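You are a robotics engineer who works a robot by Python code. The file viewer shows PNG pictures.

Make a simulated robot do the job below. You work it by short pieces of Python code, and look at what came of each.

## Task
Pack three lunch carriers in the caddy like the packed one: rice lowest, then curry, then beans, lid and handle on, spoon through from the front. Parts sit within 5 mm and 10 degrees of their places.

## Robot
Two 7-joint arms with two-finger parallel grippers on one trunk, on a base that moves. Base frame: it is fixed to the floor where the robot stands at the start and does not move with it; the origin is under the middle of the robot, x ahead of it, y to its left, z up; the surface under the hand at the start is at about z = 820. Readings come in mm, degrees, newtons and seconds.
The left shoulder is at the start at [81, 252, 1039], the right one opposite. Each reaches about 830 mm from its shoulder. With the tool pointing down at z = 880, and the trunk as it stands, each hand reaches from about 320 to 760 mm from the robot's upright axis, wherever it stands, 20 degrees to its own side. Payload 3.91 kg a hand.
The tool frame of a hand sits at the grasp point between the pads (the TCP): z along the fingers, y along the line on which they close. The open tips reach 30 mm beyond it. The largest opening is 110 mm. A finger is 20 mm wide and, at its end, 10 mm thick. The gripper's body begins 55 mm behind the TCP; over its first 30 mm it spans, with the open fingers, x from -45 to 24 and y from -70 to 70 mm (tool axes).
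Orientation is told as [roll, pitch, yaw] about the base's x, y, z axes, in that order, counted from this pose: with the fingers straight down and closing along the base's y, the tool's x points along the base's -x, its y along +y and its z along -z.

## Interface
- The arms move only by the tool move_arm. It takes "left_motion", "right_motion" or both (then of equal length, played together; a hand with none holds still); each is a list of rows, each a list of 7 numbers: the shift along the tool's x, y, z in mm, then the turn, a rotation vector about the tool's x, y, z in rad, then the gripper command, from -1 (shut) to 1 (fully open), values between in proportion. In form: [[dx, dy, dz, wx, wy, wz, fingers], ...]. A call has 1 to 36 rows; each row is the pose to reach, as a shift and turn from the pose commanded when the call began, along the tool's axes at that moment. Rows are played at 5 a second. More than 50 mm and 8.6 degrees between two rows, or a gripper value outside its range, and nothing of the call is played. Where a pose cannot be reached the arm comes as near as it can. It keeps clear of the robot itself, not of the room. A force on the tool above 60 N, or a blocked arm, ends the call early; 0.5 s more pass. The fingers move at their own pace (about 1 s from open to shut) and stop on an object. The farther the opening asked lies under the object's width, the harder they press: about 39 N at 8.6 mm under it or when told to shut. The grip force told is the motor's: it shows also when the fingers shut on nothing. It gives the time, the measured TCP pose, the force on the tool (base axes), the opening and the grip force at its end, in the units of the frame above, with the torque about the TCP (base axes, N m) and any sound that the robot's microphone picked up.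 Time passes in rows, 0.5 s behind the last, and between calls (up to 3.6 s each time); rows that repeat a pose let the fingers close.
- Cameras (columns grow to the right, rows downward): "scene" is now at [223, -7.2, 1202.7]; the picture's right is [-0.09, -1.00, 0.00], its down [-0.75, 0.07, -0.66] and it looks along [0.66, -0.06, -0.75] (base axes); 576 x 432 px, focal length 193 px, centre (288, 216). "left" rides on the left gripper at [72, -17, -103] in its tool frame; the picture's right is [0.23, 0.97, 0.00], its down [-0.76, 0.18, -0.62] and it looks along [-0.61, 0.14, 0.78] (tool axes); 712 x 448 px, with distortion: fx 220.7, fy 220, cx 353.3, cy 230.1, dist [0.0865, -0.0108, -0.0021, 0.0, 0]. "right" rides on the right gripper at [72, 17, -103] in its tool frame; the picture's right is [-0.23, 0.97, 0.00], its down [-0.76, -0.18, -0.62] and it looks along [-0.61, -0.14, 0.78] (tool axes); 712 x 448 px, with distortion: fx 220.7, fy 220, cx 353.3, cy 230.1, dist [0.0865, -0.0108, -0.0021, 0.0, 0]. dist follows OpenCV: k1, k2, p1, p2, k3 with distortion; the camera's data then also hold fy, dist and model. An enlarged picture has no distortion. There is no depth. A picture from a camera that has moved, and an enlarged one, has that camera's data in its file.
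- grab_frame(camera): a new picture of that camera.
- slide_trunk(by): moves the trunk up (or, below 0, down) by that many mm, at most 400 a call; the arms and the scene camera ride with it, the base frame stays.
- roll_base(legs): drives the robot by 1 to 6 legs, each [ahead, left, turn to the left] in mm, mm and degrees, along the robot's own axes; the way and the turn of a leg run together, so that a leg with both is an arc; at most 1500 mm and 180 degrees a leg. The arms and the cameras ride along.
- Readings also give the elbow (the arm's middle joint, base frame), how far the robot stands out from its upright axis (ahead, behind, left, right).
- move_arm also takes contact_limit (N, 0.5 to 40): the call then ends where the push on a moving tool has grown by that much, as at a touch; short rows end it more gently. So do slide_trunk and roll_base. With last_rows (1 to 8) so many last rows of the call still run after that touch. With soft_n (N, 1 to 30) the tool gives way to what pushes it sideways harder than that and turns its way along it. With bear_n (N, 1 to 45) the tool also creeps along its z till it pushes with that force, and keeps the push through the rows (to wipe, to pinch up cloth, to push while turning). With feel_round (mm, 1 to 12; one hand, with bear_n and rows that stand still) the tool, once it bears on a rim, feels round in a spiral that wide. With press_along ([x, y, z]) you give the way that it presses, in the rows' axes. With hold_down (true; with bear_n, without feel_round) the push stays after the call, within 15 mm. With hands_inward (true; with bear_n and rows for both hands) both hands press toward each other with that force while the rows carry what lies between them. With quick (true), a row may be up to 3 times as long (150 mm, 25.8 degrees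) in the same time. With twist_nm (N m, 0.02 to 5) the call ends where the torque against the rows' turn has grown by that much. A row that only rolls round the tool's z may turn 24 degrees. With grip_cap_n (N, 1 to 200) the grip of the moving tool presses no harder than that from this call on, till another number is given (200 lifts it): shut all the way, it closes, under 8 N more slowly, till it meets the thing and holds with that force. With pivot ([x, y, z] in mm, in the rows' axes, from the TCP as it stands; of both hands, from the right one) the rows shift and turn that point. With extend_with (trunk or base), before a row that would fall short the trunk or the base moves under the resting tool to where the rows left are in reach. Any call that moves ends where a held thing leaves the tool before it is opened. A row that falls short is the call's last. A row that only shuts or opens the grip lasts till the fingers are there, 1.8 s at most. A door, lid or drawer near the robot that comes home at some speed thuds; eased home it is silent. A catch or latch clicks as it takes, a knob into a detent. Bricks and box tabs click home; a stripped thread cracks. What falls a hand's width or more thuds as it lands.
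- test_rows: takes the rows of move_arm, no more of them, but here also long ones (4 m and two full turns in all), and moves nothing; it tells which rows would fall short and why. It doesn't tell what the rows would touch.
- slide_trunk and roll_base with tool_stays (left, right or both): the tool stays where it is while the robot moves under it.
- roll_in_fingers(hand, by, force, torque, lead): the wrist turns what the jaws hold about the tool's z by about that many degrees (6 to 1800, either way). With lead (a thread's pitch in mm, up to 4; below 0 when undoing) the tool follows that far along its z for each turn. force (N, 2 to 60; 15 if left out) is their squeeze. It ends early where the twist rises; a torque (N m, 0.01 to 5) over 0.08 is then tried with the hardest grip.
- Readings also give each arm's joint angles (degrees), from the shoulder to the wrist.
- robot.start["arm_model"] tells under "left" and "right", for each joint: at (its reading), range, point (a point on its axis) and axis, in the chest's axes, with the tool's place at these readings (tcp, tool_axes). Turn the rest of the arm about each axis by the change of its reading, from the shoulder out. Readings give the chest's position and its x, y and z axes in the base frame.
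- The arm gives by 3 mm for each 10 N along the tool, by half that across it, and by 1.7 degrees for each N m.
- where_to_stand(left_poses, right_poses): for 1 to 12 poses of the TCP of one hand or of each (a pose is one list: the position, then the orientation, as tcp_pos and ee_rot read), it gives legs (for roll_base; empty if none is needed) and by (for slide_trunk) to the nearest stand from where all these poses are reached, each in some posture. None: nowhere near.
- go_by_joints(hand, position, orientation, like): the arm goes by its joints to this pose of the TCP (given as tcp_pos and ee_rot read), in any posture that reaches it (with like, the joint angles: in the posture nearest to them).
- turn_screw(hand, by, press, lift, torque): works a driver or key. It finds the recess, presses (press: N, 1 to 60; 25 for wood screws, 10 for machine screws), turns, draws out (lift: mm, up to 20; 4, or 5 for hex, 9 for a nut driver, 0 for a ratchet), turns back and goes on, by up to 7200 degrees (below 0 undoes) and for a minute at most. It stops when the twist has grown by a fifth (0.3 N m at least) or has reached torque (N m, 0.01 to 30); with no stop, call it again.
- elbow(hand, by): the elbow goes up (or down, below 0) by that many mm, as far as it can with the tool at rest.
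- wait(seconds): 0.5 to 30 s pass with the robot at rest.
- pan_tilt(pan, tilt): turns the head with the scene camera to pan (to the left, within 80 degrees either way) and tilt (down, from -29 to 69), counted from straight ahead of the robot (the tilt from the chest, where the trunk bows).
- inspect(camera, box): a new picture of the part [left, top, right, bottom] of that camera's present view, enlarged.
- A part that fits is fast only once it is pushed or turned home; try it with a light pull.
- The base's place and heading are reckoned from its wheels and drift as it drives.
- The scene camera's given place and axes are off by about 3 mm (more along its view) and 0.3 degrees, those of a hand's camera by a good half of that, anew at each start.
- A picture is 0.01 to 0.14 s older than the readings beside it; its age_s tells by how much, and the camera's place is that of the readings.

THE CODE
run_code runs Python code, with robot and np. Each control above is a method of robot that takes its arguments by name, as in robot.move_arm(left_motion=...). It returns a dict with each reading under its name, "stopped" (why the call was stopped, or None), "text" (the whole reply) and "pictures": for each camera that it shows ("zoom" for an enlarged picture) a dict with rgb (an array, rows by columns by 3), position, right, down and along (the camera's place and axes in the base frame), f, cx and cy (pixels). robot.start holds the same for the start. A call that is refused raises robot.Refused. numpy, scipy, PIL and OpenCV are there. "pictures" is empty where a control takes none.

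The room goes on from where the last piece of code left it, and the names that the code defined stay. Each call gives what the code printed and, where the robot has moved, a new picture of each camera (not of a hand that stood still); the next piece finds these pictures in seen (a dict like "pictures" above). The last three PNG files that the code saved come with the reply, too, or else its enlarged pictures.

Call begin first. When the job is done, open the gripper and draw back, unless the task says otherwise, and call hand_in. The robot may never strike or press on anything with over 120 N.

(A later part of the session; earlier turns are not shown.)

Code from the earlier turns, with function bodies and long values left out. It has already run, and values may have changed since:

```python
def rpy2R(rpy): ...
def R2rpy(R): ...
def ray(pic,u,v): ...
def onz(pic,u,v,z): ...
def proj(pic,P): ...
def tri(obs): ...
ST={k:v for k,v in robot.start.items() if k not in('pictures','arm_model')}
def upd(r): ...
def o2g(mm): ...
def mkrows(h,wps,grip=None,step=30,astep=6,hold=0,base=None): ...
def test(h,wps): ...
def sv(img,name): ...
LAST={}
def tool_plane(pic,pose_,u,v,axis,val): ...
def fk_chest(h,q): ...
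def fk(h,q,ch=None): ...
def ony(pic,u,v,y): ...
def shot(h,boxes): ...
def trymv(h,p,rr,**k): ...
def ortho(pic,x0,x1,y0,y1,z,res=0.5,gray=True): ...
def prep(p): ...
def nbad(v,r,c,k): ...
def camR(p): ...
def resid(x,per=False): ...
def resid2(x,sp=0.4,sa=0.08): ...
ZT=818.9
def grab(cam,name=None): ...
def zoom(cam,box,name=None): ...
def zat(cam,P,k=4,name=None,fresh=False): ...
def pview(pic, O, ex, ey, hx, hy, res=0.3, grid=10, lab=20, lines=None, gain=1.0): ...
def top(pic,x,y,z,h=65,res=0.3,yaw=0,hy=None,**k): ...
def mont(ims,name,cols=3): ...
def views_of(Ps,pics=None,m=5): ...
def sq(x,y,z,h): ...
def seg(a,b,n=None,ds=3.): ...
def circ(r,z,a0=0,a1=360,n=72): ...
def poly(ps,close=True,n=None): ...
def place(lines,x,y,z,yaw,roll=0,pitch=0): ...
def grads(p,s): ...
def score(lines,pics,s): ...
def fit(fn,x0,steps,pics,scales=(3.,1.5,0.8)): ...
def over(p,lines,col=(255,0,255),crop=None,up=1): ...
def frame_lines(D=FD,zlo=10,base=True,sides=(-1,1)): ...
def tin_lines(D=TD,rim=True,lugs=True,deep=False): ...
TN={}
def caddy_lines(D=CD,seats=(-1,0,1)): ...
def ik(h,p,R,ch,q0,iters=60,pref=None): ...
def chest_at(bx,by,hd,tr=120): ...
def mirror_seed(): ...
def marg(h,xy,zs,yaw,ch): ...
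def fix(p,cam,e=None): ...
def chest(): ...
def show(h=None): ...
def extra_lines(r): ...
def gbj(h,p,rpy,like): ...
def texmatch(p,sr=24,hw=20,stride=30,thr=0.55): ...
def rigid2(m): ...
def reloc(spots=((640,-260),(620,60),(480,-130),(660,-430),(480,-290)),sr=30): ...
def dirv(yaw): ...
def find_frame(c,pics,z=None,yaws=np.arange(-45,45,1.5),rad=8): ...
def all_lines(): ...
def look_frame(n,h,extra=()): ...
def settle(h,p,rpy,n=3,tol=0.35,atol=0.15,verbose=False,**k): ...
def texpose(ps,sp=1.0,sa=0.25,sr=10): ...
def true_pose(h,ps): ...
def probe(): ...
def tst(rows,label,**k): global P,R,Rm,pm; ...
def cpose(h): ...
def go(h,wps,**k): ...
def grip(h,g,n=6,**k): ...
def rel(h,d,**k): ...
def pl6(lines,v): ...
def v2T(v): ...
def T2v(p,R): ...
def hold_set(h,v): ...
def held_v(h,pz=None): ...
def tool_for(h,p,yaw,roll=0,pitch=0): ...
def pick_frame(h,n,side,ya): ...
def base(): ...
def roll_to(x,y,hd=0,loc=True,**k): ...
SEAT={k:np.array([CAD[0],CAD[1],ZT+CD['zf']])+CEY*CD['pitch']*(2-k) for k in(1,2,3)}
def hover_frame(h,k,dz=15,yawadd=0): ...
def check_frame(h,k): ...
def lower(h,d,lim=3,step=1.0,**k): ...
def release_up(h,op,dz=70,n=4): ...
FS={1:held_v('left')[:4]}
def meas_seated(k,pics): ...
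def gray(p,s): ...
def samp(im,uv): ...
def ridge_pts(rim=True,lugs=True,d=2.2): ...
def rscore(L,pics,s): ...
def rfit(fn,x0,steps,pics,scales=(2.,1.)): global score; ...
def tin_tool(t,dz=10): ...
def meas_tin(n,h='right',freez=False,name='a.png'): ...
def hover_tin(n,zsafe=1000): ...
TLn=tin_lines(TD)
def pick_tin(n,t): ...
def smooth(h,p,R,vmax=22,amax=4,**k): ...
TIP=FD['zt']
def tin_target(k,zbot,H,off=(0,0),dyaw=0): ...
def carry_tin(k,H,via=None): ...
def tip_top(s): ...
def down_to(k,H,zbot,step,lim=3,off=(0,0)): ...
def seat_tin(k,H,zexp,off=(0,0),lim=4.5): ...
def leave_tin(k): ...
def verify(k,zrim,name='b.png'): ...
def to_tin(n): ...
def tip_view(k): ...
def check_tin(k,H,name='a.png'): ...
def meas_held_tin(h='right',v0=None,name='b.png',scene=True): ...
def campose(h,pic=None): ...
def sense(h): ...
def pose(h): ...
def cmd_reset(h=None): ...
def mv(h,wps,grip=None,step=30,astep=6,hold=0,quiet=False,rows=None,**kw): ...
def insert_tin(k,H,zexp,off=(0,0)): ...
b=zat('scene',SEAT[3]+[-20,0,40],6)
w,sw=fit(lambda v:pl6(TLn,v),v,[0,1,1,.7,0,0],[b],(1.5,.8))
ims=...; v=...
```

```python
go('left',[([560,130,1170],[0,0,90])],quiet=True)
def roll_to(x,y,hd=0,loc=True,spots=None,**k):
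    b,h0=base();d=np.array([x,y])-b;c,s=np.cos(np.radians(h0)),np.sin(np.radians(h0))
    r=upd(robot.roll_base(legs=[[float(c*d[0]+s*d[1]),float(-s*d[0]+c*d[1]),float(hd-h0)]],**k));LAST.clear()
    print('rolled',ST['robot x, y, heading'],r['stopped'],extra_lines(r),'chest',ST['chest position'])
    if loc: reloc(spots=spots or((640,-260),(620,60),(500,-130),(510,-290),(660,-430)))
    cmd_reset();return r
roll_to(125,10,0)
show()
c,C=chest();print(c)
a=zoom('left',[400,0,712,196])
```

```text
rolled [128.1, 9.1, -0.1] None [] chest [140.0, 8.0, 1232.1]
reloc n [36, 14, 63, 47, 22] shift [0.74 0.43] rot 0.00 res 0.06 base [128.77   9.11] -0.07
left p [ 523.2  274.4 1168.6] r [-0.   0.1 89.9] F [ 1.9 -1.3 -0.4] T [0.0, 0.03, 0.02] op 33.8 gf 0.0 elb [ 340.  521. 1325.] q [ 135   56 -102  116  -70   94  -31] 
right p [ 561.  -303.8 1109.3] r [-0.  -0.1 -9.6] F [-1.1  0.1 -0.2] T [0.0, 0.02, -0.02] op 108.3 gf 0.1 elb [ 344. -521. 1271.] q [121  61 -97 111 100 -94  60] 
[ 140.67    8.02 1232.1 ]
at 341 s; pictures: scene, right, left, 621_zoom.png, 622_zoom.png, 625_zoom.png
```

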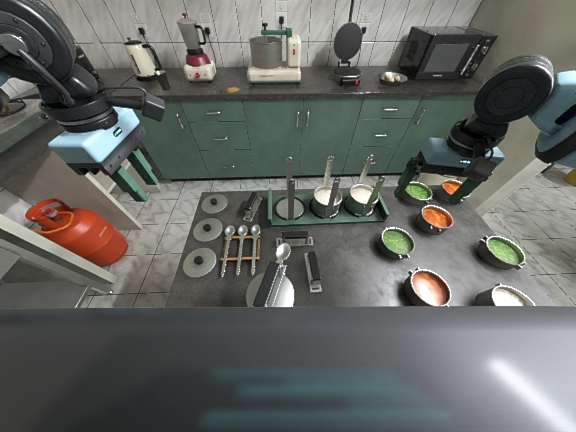

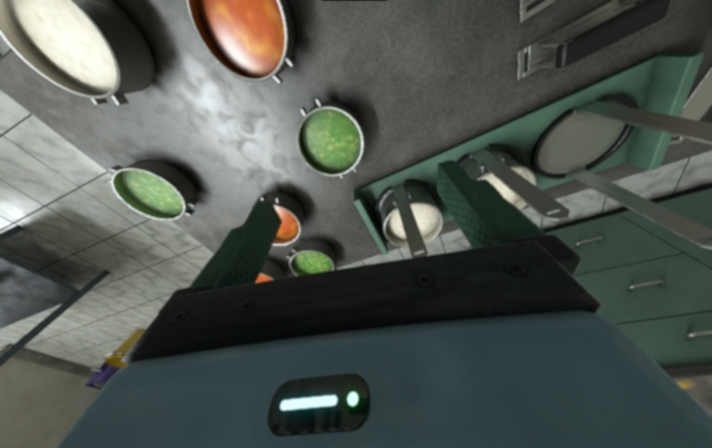

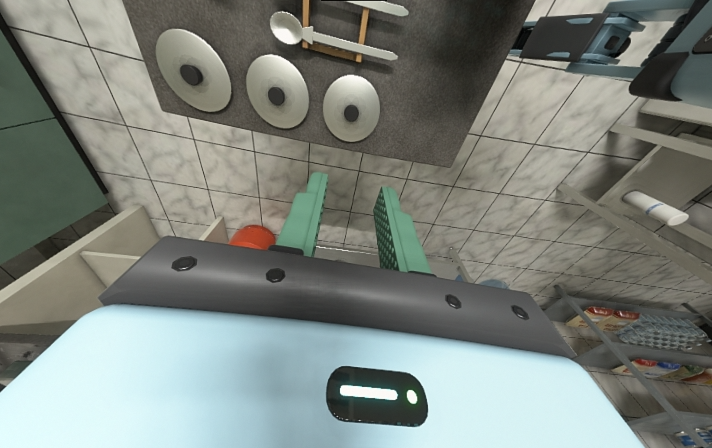

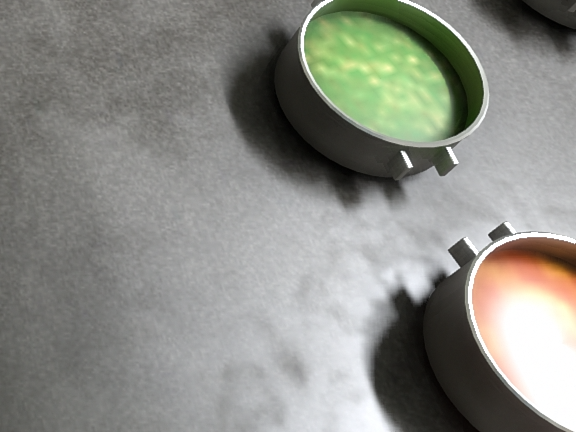

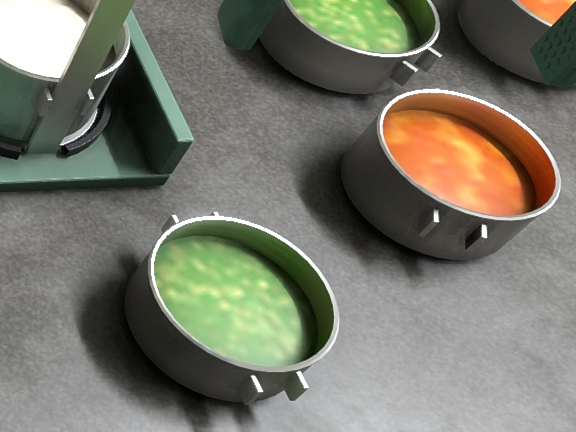

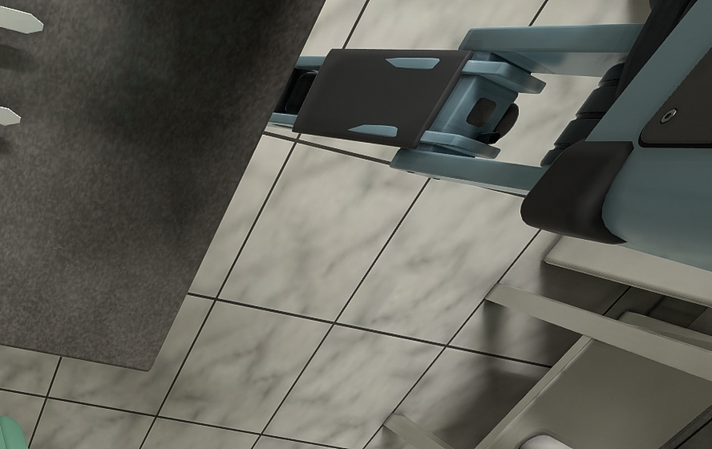

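```python
roll_to(172,10,0)
grab('scene');b=zat('scene',SEAT[1]+[0,0,100],4.2);v=meas_seated(1,[b])
upd(robot.pan_tilt(pan=-45,tilt=52));LAST.clear()
go('right',[([450,-500,1080],[0,0,-25])],quiet=True)
hover_tin('r1',1000)
x,y,sc,pics=meas_tin('r1')
```

```text
rolled [172.5, 8.5, 0.1] None [] chest [181.2, 8.1, 1231.6]
reloc n [33, 15, 55, 39, 23] shift [0.26 0.2 ] rot 0.02 res 0.05 base [173.37   8.62] 0.15
frame 1 [ 0.17 -0.61  0.  ] 3.1534770856856884 1.34
right p [ 382.9 -565.9  952.2] r [ -0.1   0.1 -30.2] F [0.6 0.7 0.1] T [-0.02, -0.03, 0.0] op 108.3 gf 0.0 elb [  85. -557. 1217.] q [ 106  116 -106  119   82  -77   34] 
r1 ridge [ 381.7  -566.61  881.9   -20.04] 0.45 edges [ 381.43 -566.57  881.9   -20.29] 0.84 d [0.1  2.23 0.   0.21] h 63.0
at 349 s; pictures: scene, right, left, a.png
```

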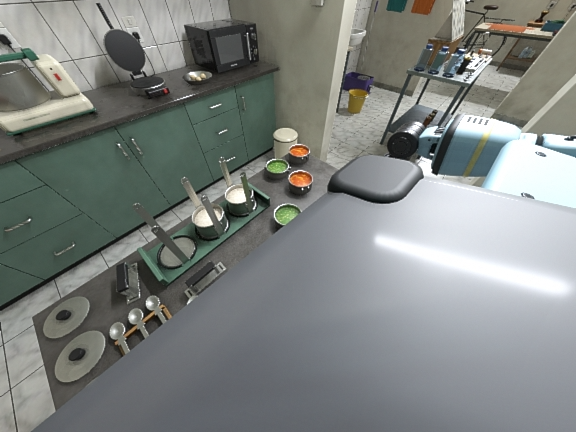

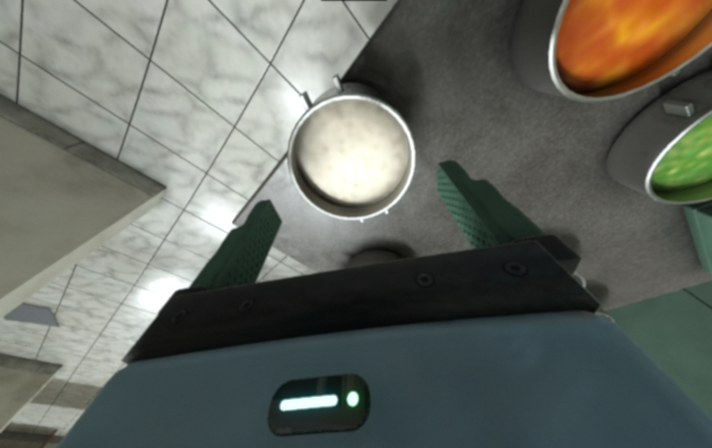

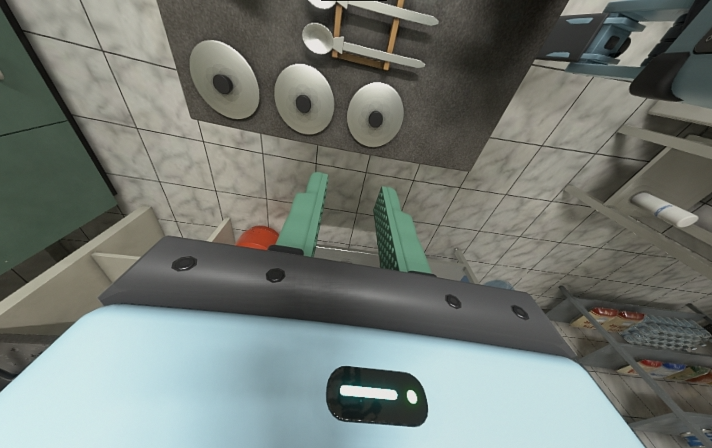

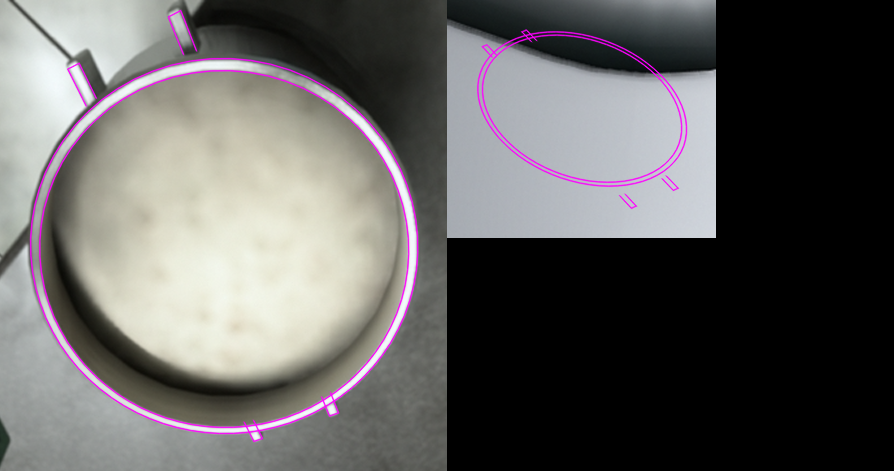

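```python
upd(robot.pan_tilt(pan=0,tilt=52));LAST.clear()
def meas_held_tin(h='right',v0=None,name='b.png',scene=False):
    grab(h);sense(h);v0=held_v(h) if v0 is None else v0
    pics=[zat(h,v0[:3]+[-8,0,0],1.9)]
    RP=ridge_pts()
    x,sc=rfit(lambda v:pl6(RP,v),v0,[1,1,0,1,0,0],pics,(3,1.5))
    y,s2=fit(lambda v:pl6(TLn,v),x,[.5,.5,0,.5,0,0],pics,(1.2,.8))
    z,s3=fit(lambda v:pl6(TLn,v),y,[.5,.5,.3,.5,.3,.3],pics,(1.2,.8))
    print('held tin d',y-v0,'%.2f %.2f'%(sc,s2),'| free fit d',z-v0,'%.2f'%s3);hold_set(h,y)
    mont([over(p,pl6(TLn,y),crop=30) for p in pics],name);return y
v=pick_tin('r1',(x+y)/2)
p,R=cpose('right');smooth('right',[p[0],p[1],980],R,quiet=True)
carry_tin(1,63.,via=(560,-330))
check_tin(1,63.)
```

```text
right p [ 379. -565.  892.] r [ -0.3   0.1 -30.2] F [ 0.5  0.1 -1.2] T [0.01, 0.0, -0.01] op 108.3 gf 0.1 elb [ 105. -562. 1216.] q [ 104  112 -116  115   78  -65   36] 
right p [ 378.9 -564.9  892.1] r [ -0.2   0.1 -30.2] F [0.1 0.5 0.2] T [0.06, 0.0, -0.03] op 99.4 gf 39.3 elb [ 105. -562. 1216.] q [ 104  112 -116  115   78  -65   36] 
right p [ 380.4 -566.9  910.8] r [ -0.3  -0.1 -30.2] F [ 0.3 -0.1 -3.7] T [0.0, -0.01, 0.02] op 99.4 gf 39.1 elb [  94. -559. 1213.] q [ 105  114 -112  117   79  -70   35] 
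held tin d [-0.98 -0.18  0.   -0.2   0.    0.  ] 0.36 1.01 | free fit d [-2.24  0.76  1.31 -0.07 -0.31 -0.25] 1.22
in hand [-2.37 -0.7  10.18] obj tilt [-0.04 -0.12]
right p [ 739.3   -1.4 1105.4] r [-0.2  0.1 -6.6] F [ 0.4  0.3 -4.1] T [0.02, -0.03, 0.03] op 99.4 gf 38.9 elb [ 536. -229. 1269.] q [112   3 -90  56  96 -94  60] 
tin-frame: reading [ 1.43 -0.06] yaw 0.0 | head [1.23 0.01] yaw 0.7 1.17 1.09 frame moved [ 0.36 -0.27 -0.33] | cmd [ 0.24 -0.01] bottom over tip 7.2
at 371 s; pictures: scene, right, b.png, a.png
```

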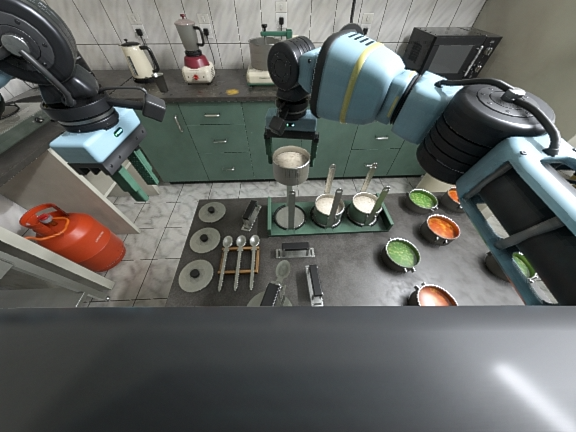

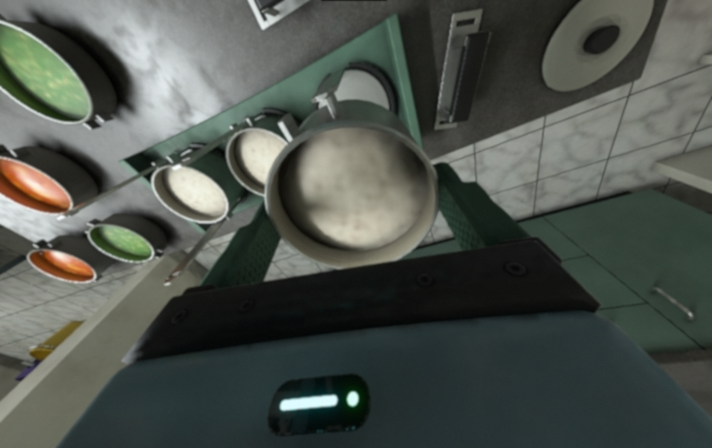

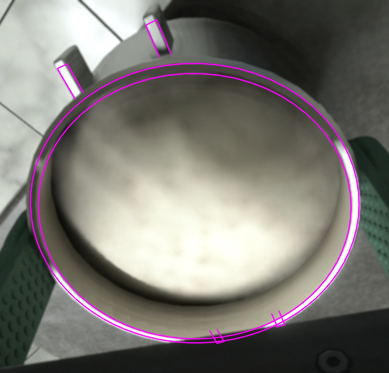

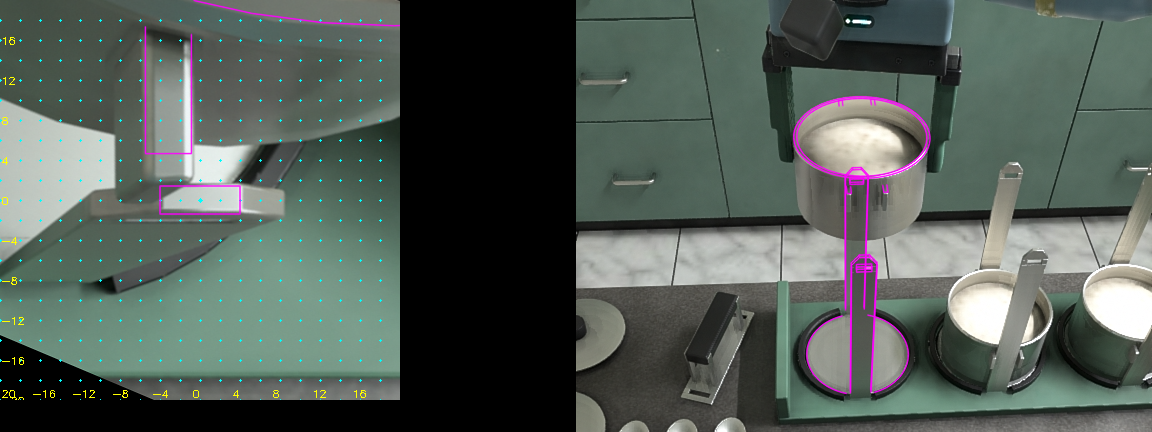

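```python
HT=dict(r=64.,c=50.,b=44.)
def meas_held_tin(h='right',v0=None,name='b.png',scene=False):
    grab(h);sense(h);v0=held_v(h) if v0 is None else v0
    pics=[zat(h,v0[:3]+[-8,0,0],1.9)];res=[]
    for dz in(-1,0,1.3):
        for dx in(-1.5,0.5):
            res.append(fit(lambda v:pl6(TLn,v),v0+[dx,0,dz,0,0,0],[.7,.7,.5,.7,0,0],pics,(2,1.2,.8)))
    y,s2=max(res,key=lambda a:a[1])
    print('held tin d',y-v0,'scores',np.round(sorted([r[1] for r in res]),2));hold_set(h,y)
    mont([over(p,pl6(TLn,y),crop=30) for p in pics],name);return y
def insert_tin(k,H,zexp,off=(0,0)):
    r=down_to(k,H,TIP-10,1.2,off=off)
    if r['stopped']: raise RuntimeError('touch at the tips')
    r=down_to(k,H,TIP-H-8,2,off=off)
    if r['stopped']: raise RuntimeError('touch at the lugs')
    if TIP-H-8-zexp>50:
        r=down_to(k,H,zexp+32,3,off=off)
        if r['stopped']: raise RuntimeError('touch on the way down')
    z,r=seat_tin(k,H,zexp,off)
    if not(r['stopped'] and -2.5<z-zexp<3.2): raise RuntimeError('not seated as expected: %.1f'%z)
    leave_tin(k);verify(k,zexp+H,'a.png')
meas_held_tin()
go('right',[tin_target(1,TIP+7,64.)],step=2,astep=1,contact_limit=3)
check_tin(1,64.)
```

```text
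held tin d [-1.48  0.04  1.32  0.2   0.    0.  ] scores [1.05 1.05 1.05 1.05 1.05 1.05]
in hand [-0.89 -0.83  8.85] obj tilt [ 0.05 -0.02]
right p [ 740.5   -1.8 1103.7] r [-0.2 -0.  -6.5] F [ 0.2 -0.6 -3.4] T [0.02, 0.0, -0.02] op 99.4 gf 39.2 elb [ 536. -229. 1269.] q [112   3 -90  56  96 -94  60] 
tin-frame: reading [ 1.15 -0.38] yaw 0.4 | head [ 0.87 -0.39] yaw 1.3 1.16 1.15 frame moved [ 0.43 -0.3  -0.35] | cmd [ 0.19 -0.06] bottom over tip 5.8
at 372 s; pictures: scene, b.png, a.png
```

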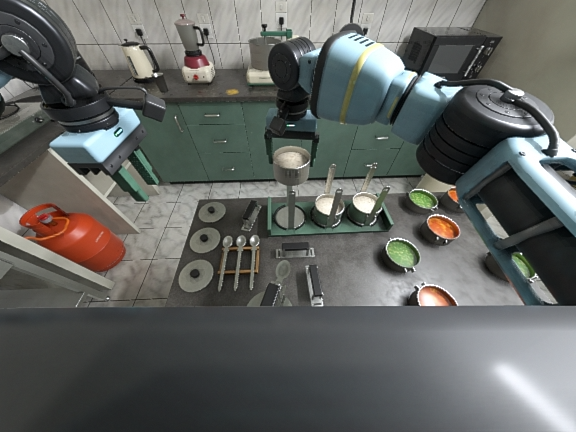

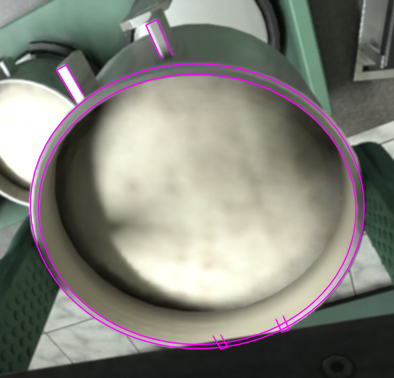

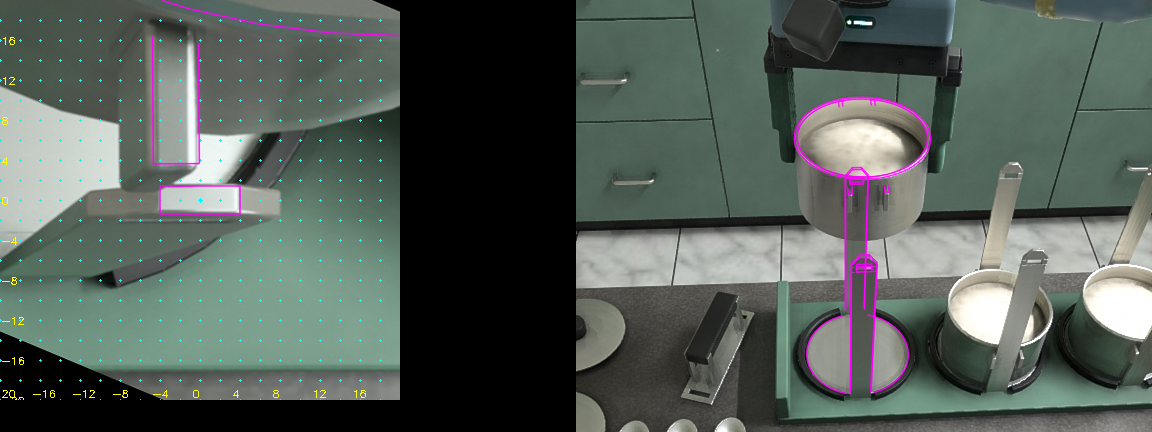

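```python
FS[1][3]-=0.5
insert_tin(1,64.,3,off=(0.2,0))
```

```text
bottom at 182.7 xy [ 0.53 -0.58] F [0.0, -0.1, -3.7] T [-0.02, -0.01, 0.01] elb z 1262.3
bottom at 121.0 xy [ 0.91 -1.14] F [0.2, -0.5, -3.2] T [0.01, 0.02, -0.01] elb z 1228.1
bottom at 35.8 xy [ 0.22 -0.58] F [-0.3, -0.5, -3.0] T [0.0, -0.01, -0.01] elb z 1183.8
bottom at 11.0 xy [ 0.21 -0.08] F [0.7, 1.4, -3.1] T [0.0, 0.02, 0.02] elb z 1170.2
right p [739.7  -1.5 908.5] r [-0.3  0.  -7.5] F [-0.4  0.4 -1.4] T [-0.04, -0.02, 0.01] op 99.4 gf 39.0 elb [ 530. -216. 1165.] q [ 95   1 -97  51  86 -78  59] STOP:stopped in row 15 (right hand): the force on the tool changed by as much as was asked; the comm
bottom at 3.4 xy [ 0.38 -0.1 ] F [-0.4, 0.4, -1.4] T [-0.04, -0.02, 0.01] elb z 1164.9
right p [739.3  -1.5 907.8] r [-0.2 -0.  -7.5] F [-0.1 -0.5  0.6] T [0.0, 0.02, -0.01] op 108.3 gf 0.0 elb [ 530. -217. 1163.] q [ 95   1 -97  51  86 -78  59] 
right p [ 739.7   -1.  1075.1] r [-0.3  0.1 -7.5] F [ 0.4  0.8 -0.1] T [0.01, -0.02, 0.0] op 108.3 gf 0.0 elb [ 535. -230. 1248.] q [108   3 -89  57  92 -93  62] 
frame 1 [ 0.41 -0.7   0.  ] 2.550213186727238 1.22
tin in 1 offset [-0.96  0.12] rim 67.8 yaw 0.3 tilt [ 0.26 -0.86] 0.52 1.26
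at 405 s; pictures: scene, right, a.png
```

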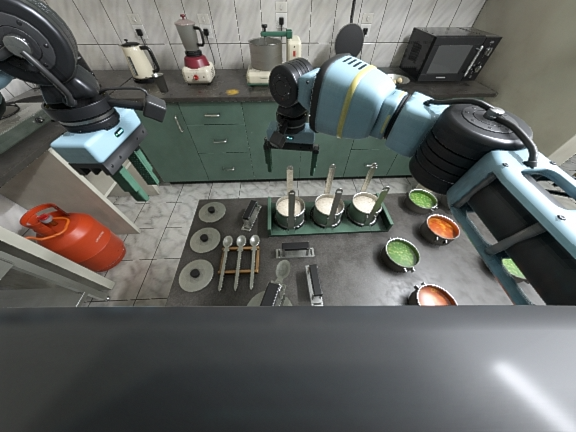

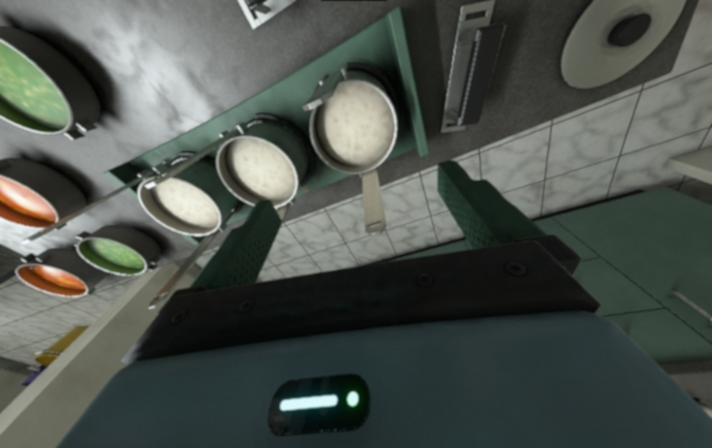

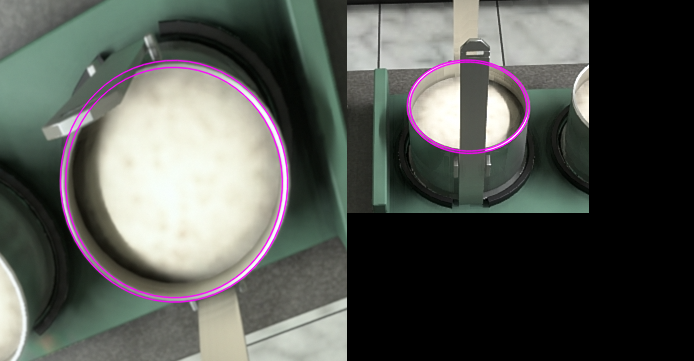

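```python
for n in TN: TN[n][2]=ZT+HT[n[0]]
x,y,sc,pics=to_tin('c2')
```

```text
right p [ 674.8 -516.8  938.4] r [  0.1   0.2 -34.7] F [-0.5 -0.2  0. ] T [-0.01, 0.05, -0.01] op 108.3 gf 0.0 elb [ 375. -528. 1198.] q [ 94  64 -92  71  90 -77  42] 
c2 ridge [ 675.73 -518.05  868.9   -25.04] 0.85 edges [ 675.21 -517.67  868.9   -25.29] 1.55 d [-0.46  1.44  0.   -0.29] h 50.0
at 410 s; pictures: scene, right, a.png
```

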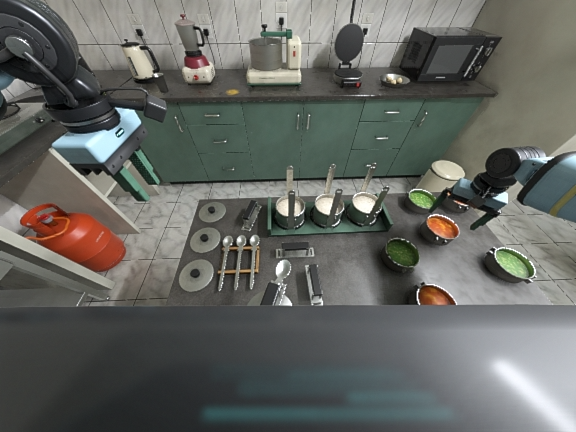

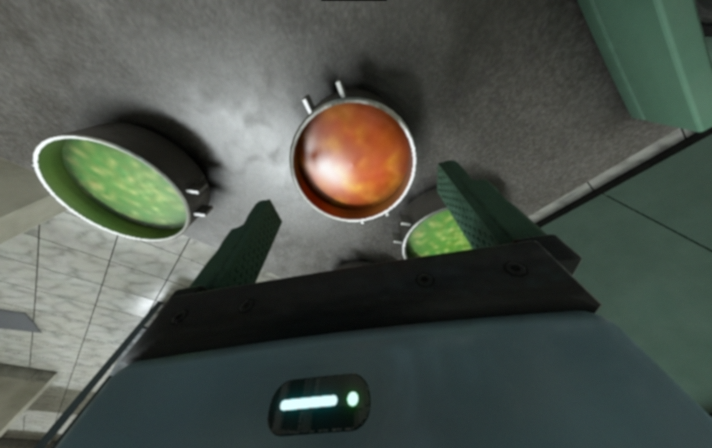

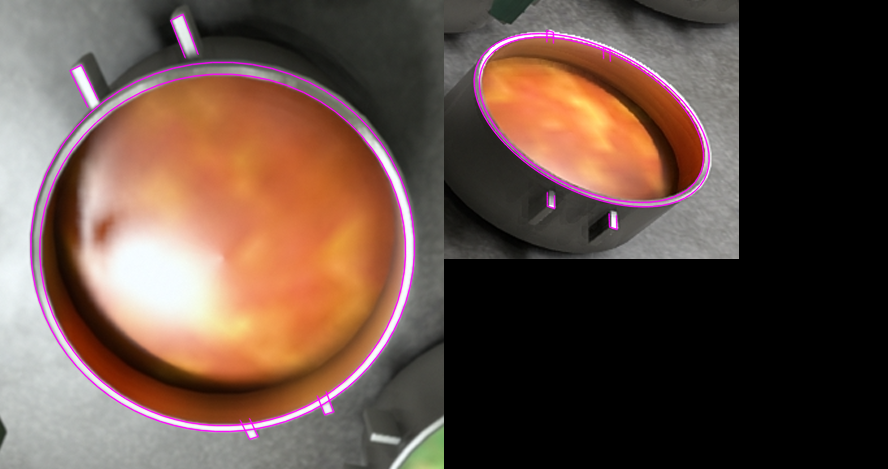

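```python
v=pick_tin('c2',(x+y)/2)
p,R=cpose('right');smooth('right',[p[0],p[1],1110],R,quiet=True)
smooth('right',[680,-30,1170],[0,0,-7],quiet=True)
w=[([620,250,1100],[0,0,0]),([610,200,1035],[-55,0,0])]
print(test('left',w))
go('left',w)
v=held_v('right');a=zat('left',v[:3]-[0,0,30],4)
d=v[:3]-a['position'];d[2]=0;d/=np.linalg.norm(d);ex=np.array([d[1],-d[0],0])
print(a['position'],v)
sv(pview(a,v[:3]-[0,0,25],ex,[0,0,1],65,40,0.12,grid=5,lab=10,gain=1.3),'a.png')
```

```text
right p [ 676.4 -516.8  877.1] r [  0.2  -0.1 -35.2] F [0.3 0.1 0.3] T [-0.05, -0.01, 0.02] op 108.3 gf 0.0 elb [ 386. -521. 1175.] q [ 90  61 -96  67  91 -70  42] 
right p [ 676.1 -517.   877.1] r [  0.2  -0.1 -35.2] F [ 0.8 -1.1  0.9] T [-0.03, 0.01, -0.01] op 99.4 gf 38.8 elb [ 386. -521. 1175.] q [ 90  61 -96  67  91 -70  42] 
right p [ 674.6 -517.   899. ] r [  0.2   0.2 -35.2] F [-0.3 -0.4 -2.7] T [0.05, 0.01, 0.0] op 99.4 gf 38.5 elb [ 382. -523. 1182.] q [ 92  62 -95  69  90 -72  42] 
held tin d [ 1.21 -0.14 -0.68 -0.09  0.    0.  ] scores [1.01 1.34 1.34 1.34 1.34 1.34]
in hand [-0.99 -0.5   8.9 ] obj tilt [0.05 0.23]
every row is in reach
left p [ 612.2  200.6 1035.2] r [-55.1   0.1   0.3] F [-0.2  0.4 -1. ] T [0.0, 0.01, 0.01] op 33.8 gf 0.2 elb [ 371.  545. 1182.] q [  91   64  -86  107  -49   51 -157] 
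[ 539.55  274.73 1106.75] [ 679.6   -30.68 1160.47    2.93   -0.13    0.1 ]
at 434 s; pictures: scene, right, left, b.png, a.png
```

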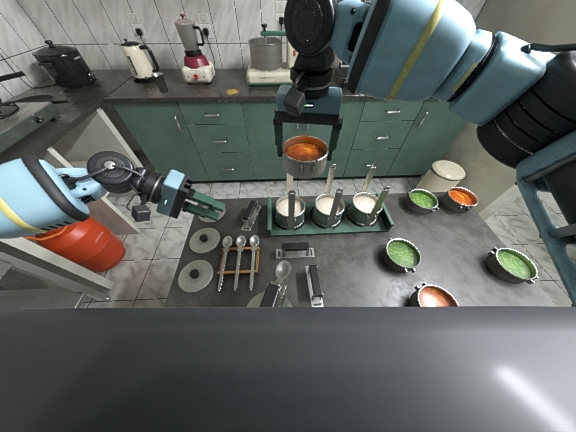

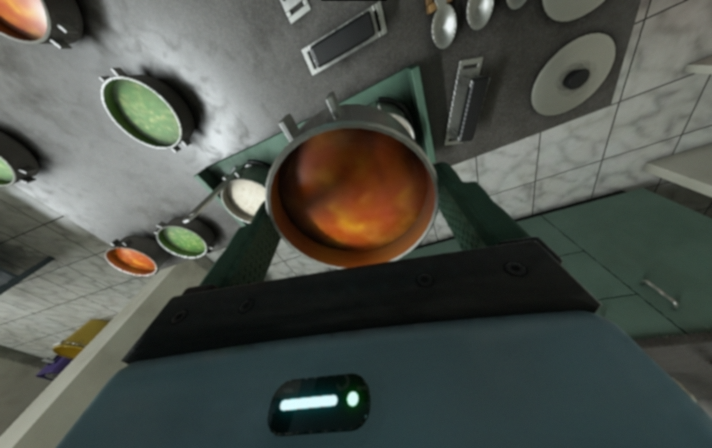

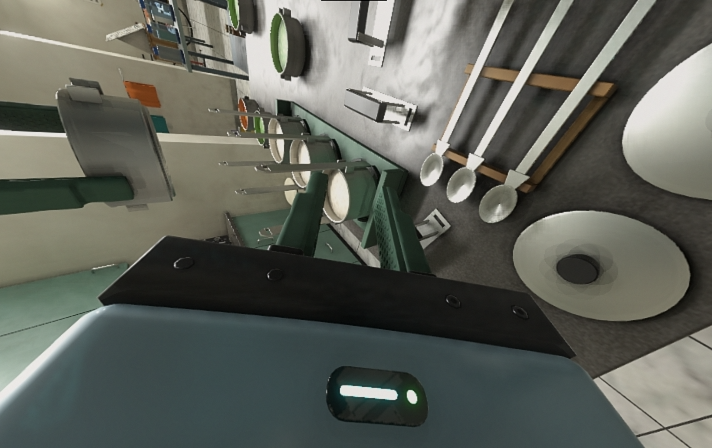

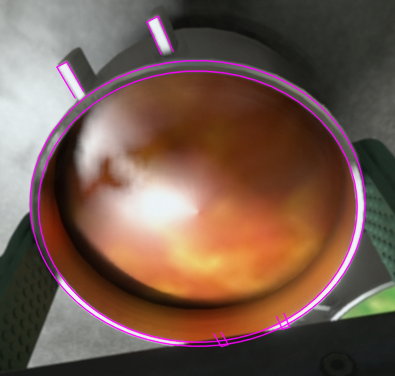

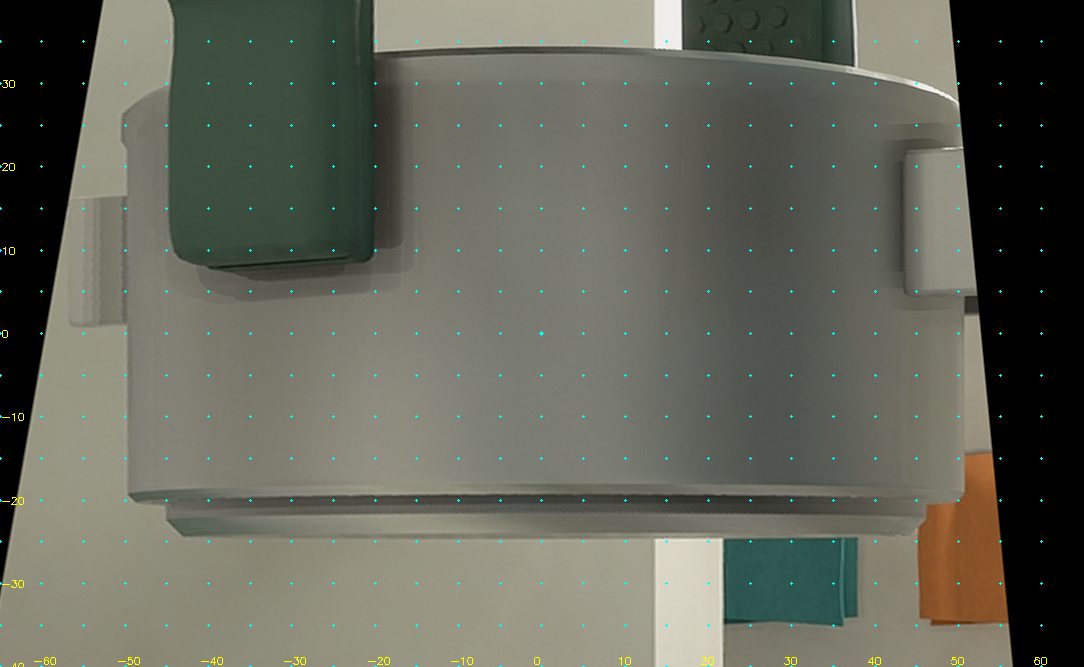

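```python
go('left',[([620,250,1110],[0,0,0]),([570,275,1170],[0,0,40])],quiet=True)
def carry_tin(k,H,via=None):
    p,R=cpose('right');T,RT=tin_target(k,TIP+24,H)
    if via is not None: smooth('right',[via[0],via[1],T[2]],RT,quiet=True)
    elif p[2]<T[2]: smooth('right',[p[0],p[1],T[2]],R,quiet=True)
    smooth('right',T,RT,quiet=True)
    go('right',[tin_target(k,TIP+14,H)],step=4,contact_limit=3,quiet=True)
    go('right',[tin_target(k,TIP+7,H)],step=3,contact_limit=3)
carry_tin(1,50.);check_tin(1,50.)
```

```text
right p [ 739.5   -4.2 1090.7] r [-0.1 -0.  -7.6] F [ 0.5  0.3 -2.5] T [-0.01, -0.01, 0.02] op 99.4 gf 39.0 elb [ 536. -236. 1261.] q [111   4 -90  57  95 -94  62] 
tin-frame: reading [-0.07 -2.33] yaw -0.2 | head [-0.79 -0.61] yaw 0.4 0.95 1.42 frame moved [ 0.11  0.1  -0.12] | cmd [-0.01 -0.39] bottom over tip 6.8
at 441 s; pictures: scene, right, left, a.png
```

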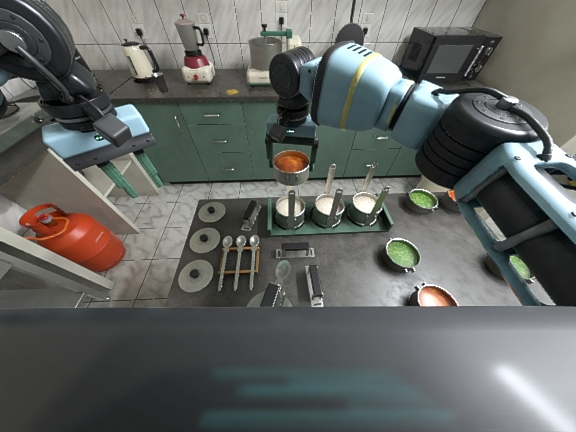

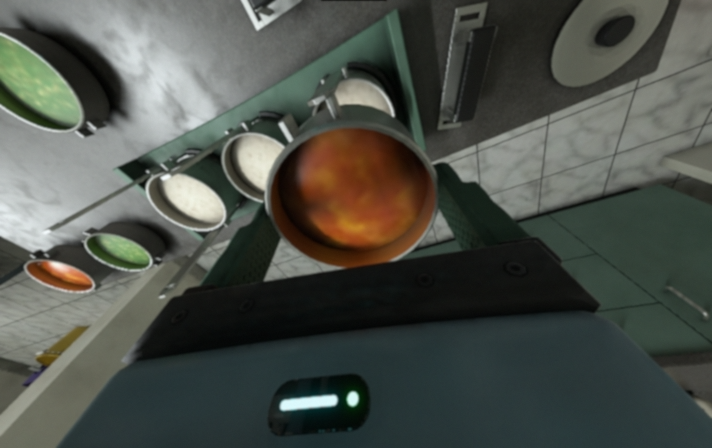

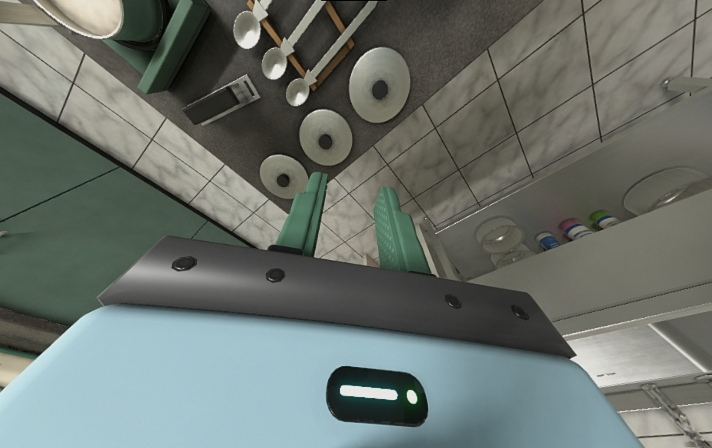

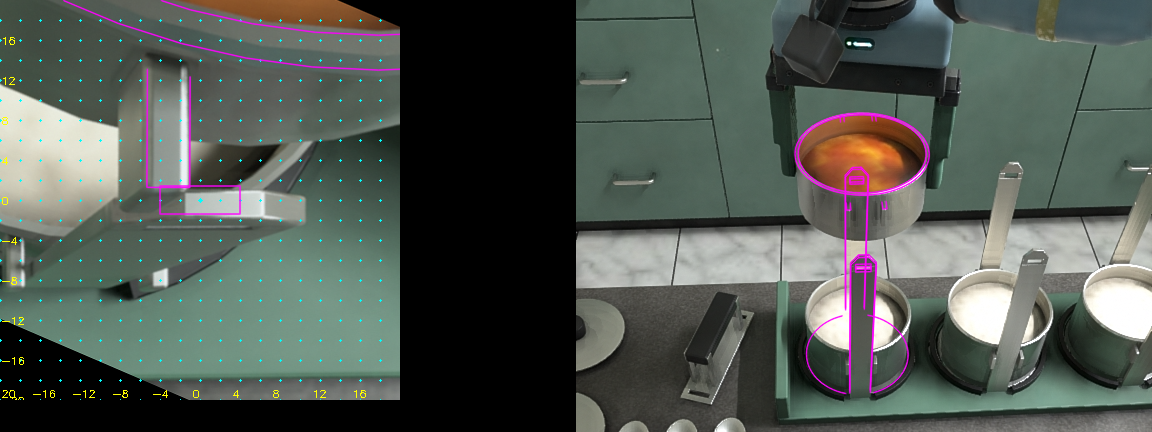

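```python
insert_tin(1,50.,63,off=(0.2,-0.3))
```

```text
bottom at 181.9 xy [ 0.29 -0.53] F [0.8, -0.5, -2.7] T [0.02, -0.01, -0.02] elb z 1251.7
bottom at 135.7 xy [-0.75 -0.77] F [0.7, 0.1, -2.6] T [0.0, 0.0, -0.02] elb z 1227.8
bottom at 96.1 xy [-1.57  1.42] F [-0.5, -0.2, -2.5] T [0.04, -0.01, -0.03] elb z 1204.6
bottom at 70.8 xy [ 0.16 -0.4 ] F [-0.2, -0.1, -2.8] T [-0.01, 0.03, -0.02] elb z 1189.2
right p [740.4  -1.6 955. ] r [ 0.4  0.1 -7.6] F [-0.3  0.2 -1.7] T [-0.04, -0.01, -0.02] op 99.4 gf 39.1 elb [ 533. -230. 1185.] q [ 98   3 -94  55  87 -82  61] STOP:stopped in row 13 (right hand): the force on the tool changed by as much as was asked; the comm
bottom at 63.9 xy [0.9  0.37] F [-0.3, 0.2, -1.7] T [-0.04, -0.01, -0.02] elb z 1184.6
right p [740.2  -0.9 955.9] r [ 0.4  0.  -7. ] F [-0.2  0.5  0.3] T [0.04, -0.02, -0.03] op 108.7 gf 0.1 elb [ 533. -230. 1185.] q [ 98   3 -94  55  87 -82  60] 
right p [ 740.7   -2.  1075.4] r [ 0.5  0.2 -7. ] F [-0.5  0.2  0.2] T [0.0, -0.03, 0.01] op 108.7 gf 0.2 elb [ 537. -233. 1248.] q [108   4 -89  58  92 -93  61] 
frame 1 [ 0.48 -0.81  0.  ] 2.6417031758163025 1.12
tin in 1 offset [ 1.67 -0.24] rim 112.5 yaw -0.1 tilt [-0.23 -1.21] 0.63 1.38
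at 468 s; pictures: scene, right, a.png
```

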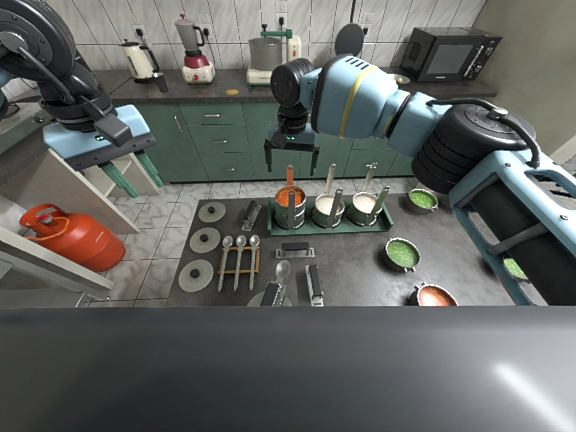

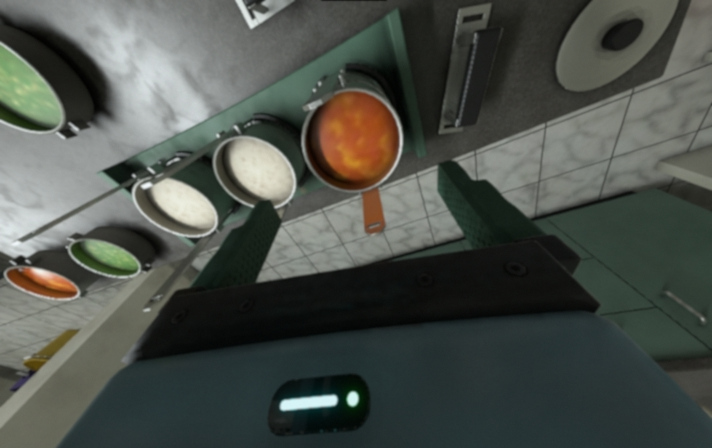

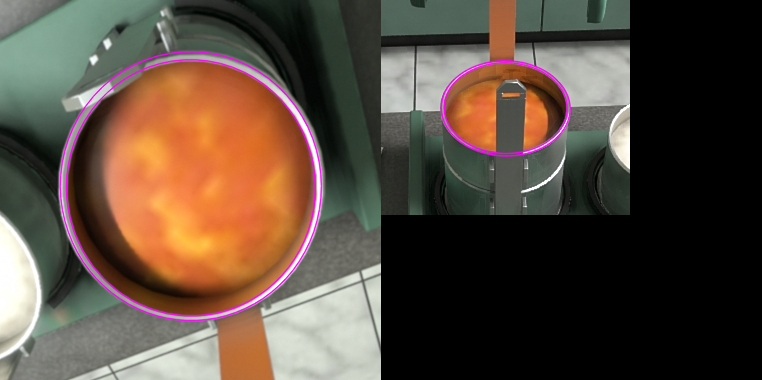

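```python
go('right',[([570,-340,1100],[0,0,0])],quiet=True)
roll_to(85,-10,0)
hover_tin('c1',1000)
x,y,sc,pics=meas_tin('c1')
```

```text
rolled [86.8, -13.1, -0.2] None [] chest [94.9, -11.3, 1234.0]
reloc n [45, 7, 73, 63, 37] shift [-0.39 -0.34] rot -0.01 res 0.08 base [ 87.35 -13.27] -0.17
right p [ 426.6 -385.7  936.8] r [0.2 0.1 9.1] F [-0.4  0.3  0.4] T [0.01, 0.0, -0.04] op 108.7 gf 0.1 elb [ 206. -587. 1205.] q [ 92  79 -96 124  77 -76  38] 
c1 ridge [ 430.98 -383.92  868.9    19.25] 0.85 edges [ 430.71 -383.66  868.9    19.12] 1.47 d [-0.48  1.    0.   -0.13] h 50.0
at 475 s; pictures: scene, right, left, a.png
```

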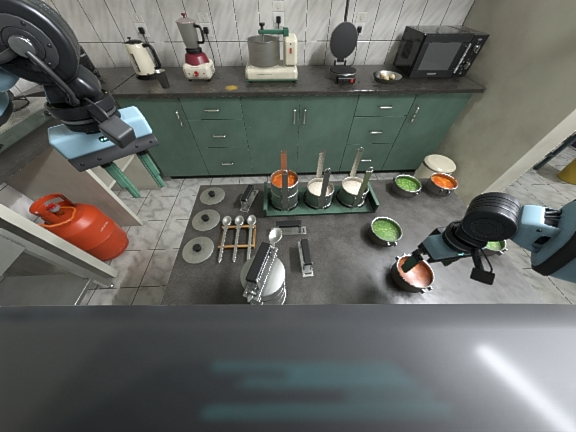

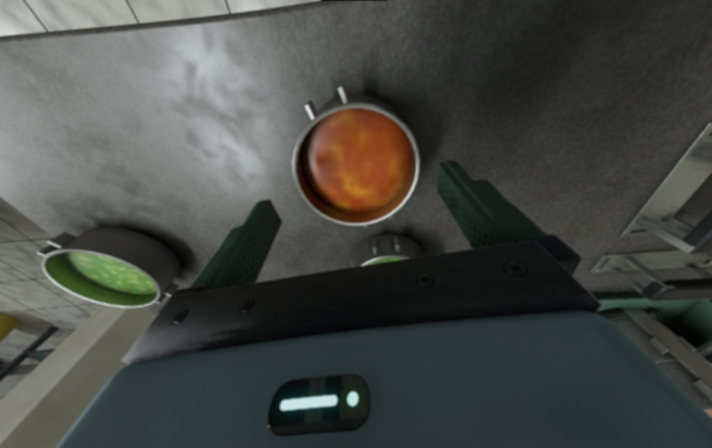

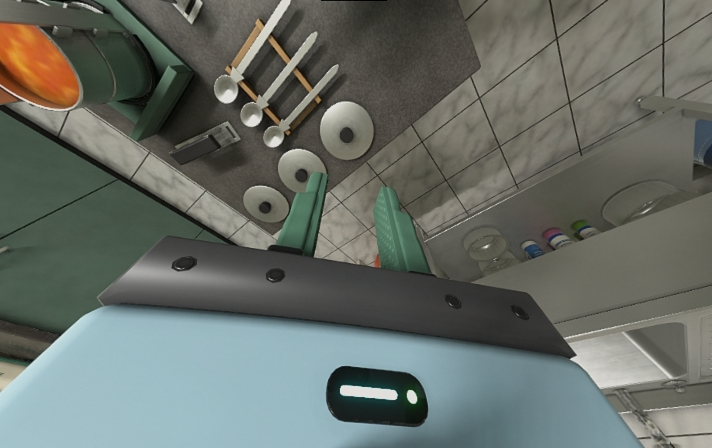

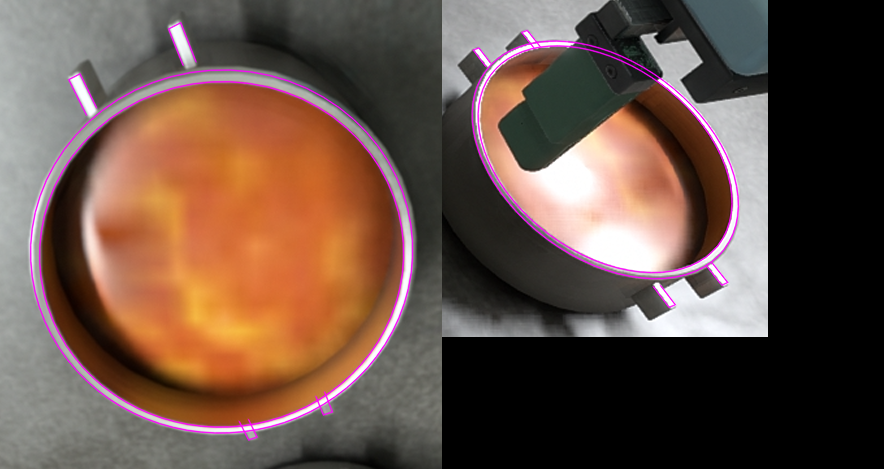

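```python
v=pick_tin('c1',(x+y)/2)
p,R=cpose('right');smooth('right',[p[0],p[1],960],R,quiet=True)
smooth('right',[500,-330,1110],[0,0,-7],quiet=True)
roll_to(178,-135,0,contact_limit=15)
grab('scene');b=zat('scene',SEAT[2]+[0,0,100],4.2);v=meas_seated(2,[b])
carry_tin(2,50.);check_tin(2,50.)
```

```text
right p [ 427.2 -385.3  879.9] r [0.1 0.2 9.1] F [ 0.2 -0.2 -0.4] T [0.0, -0.04, 0.0] op 108.7 gf 0.1 elb [ 222. -578. 1188.] q [ 85  75 -99 120  71 -69  39] 
right p [ 427.2 -385.1  879.7] r [-0.2  0.2  9.4] F [-0.2  0.5 -0.2] T [-0.01, 0.0, 0.0] op 99.1 gf 39.2 elb [ 221. -577. 1185.] q [ 85  75 -99 120  71 -69  39] 
right p [ 427.7 -384.2  898.3] r [-0.1  0.2  9.4] F [-0.5 -0.7 -3. ] T [0.04, 0.01, -0.01] op 99.1 gf 38.9 elb [ 217. -580. 1191.] q [ 86  76 -97 122  73 -72  39] 
held tin d [-0.47 -1.57  0.52  0.03  0.    0.  ] scores [0.9  1.08 1.18 1.2  1.2  1.2 ]
in hand [-3.16 -0.75 10.29] obj tilt [ 0.05 -0.04]
rolled [177.8, -137.3, 0.1] None [] chest [186.5, -134.0, 1235.7]
reloc n [38, 4, 50, 60, 37] shift [-0.44  0.65] rot -0.03 res 0.06 base [ 178.05 -136.54] 0.1
frame 2 [ 1.   -1.31  0.  ] 1.5865679222646611 1.16
right p [ 746.  -138.  1092.1] r [-0.4  0.1 -8.1] F [ 0.3  0.2 -3.2] T [0.01, -0.01, -0.01] op 99.1 gf 39.3 elb [ 546. -366. 1256.] q [109   2 -87  55  92 -95  62] 
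tin-frame: reading [ 0.7  -1.06] yaw 0.1 | head [-0.28  0.18] yaw 0.9 0.93 1.42 frame moved [ 0.43 -0.6  -0.71] | cmd [ 0.14 -0.21] bottom over tip 6.8
at 499 s; pictures: scene, right, left, b.png, a.png
```

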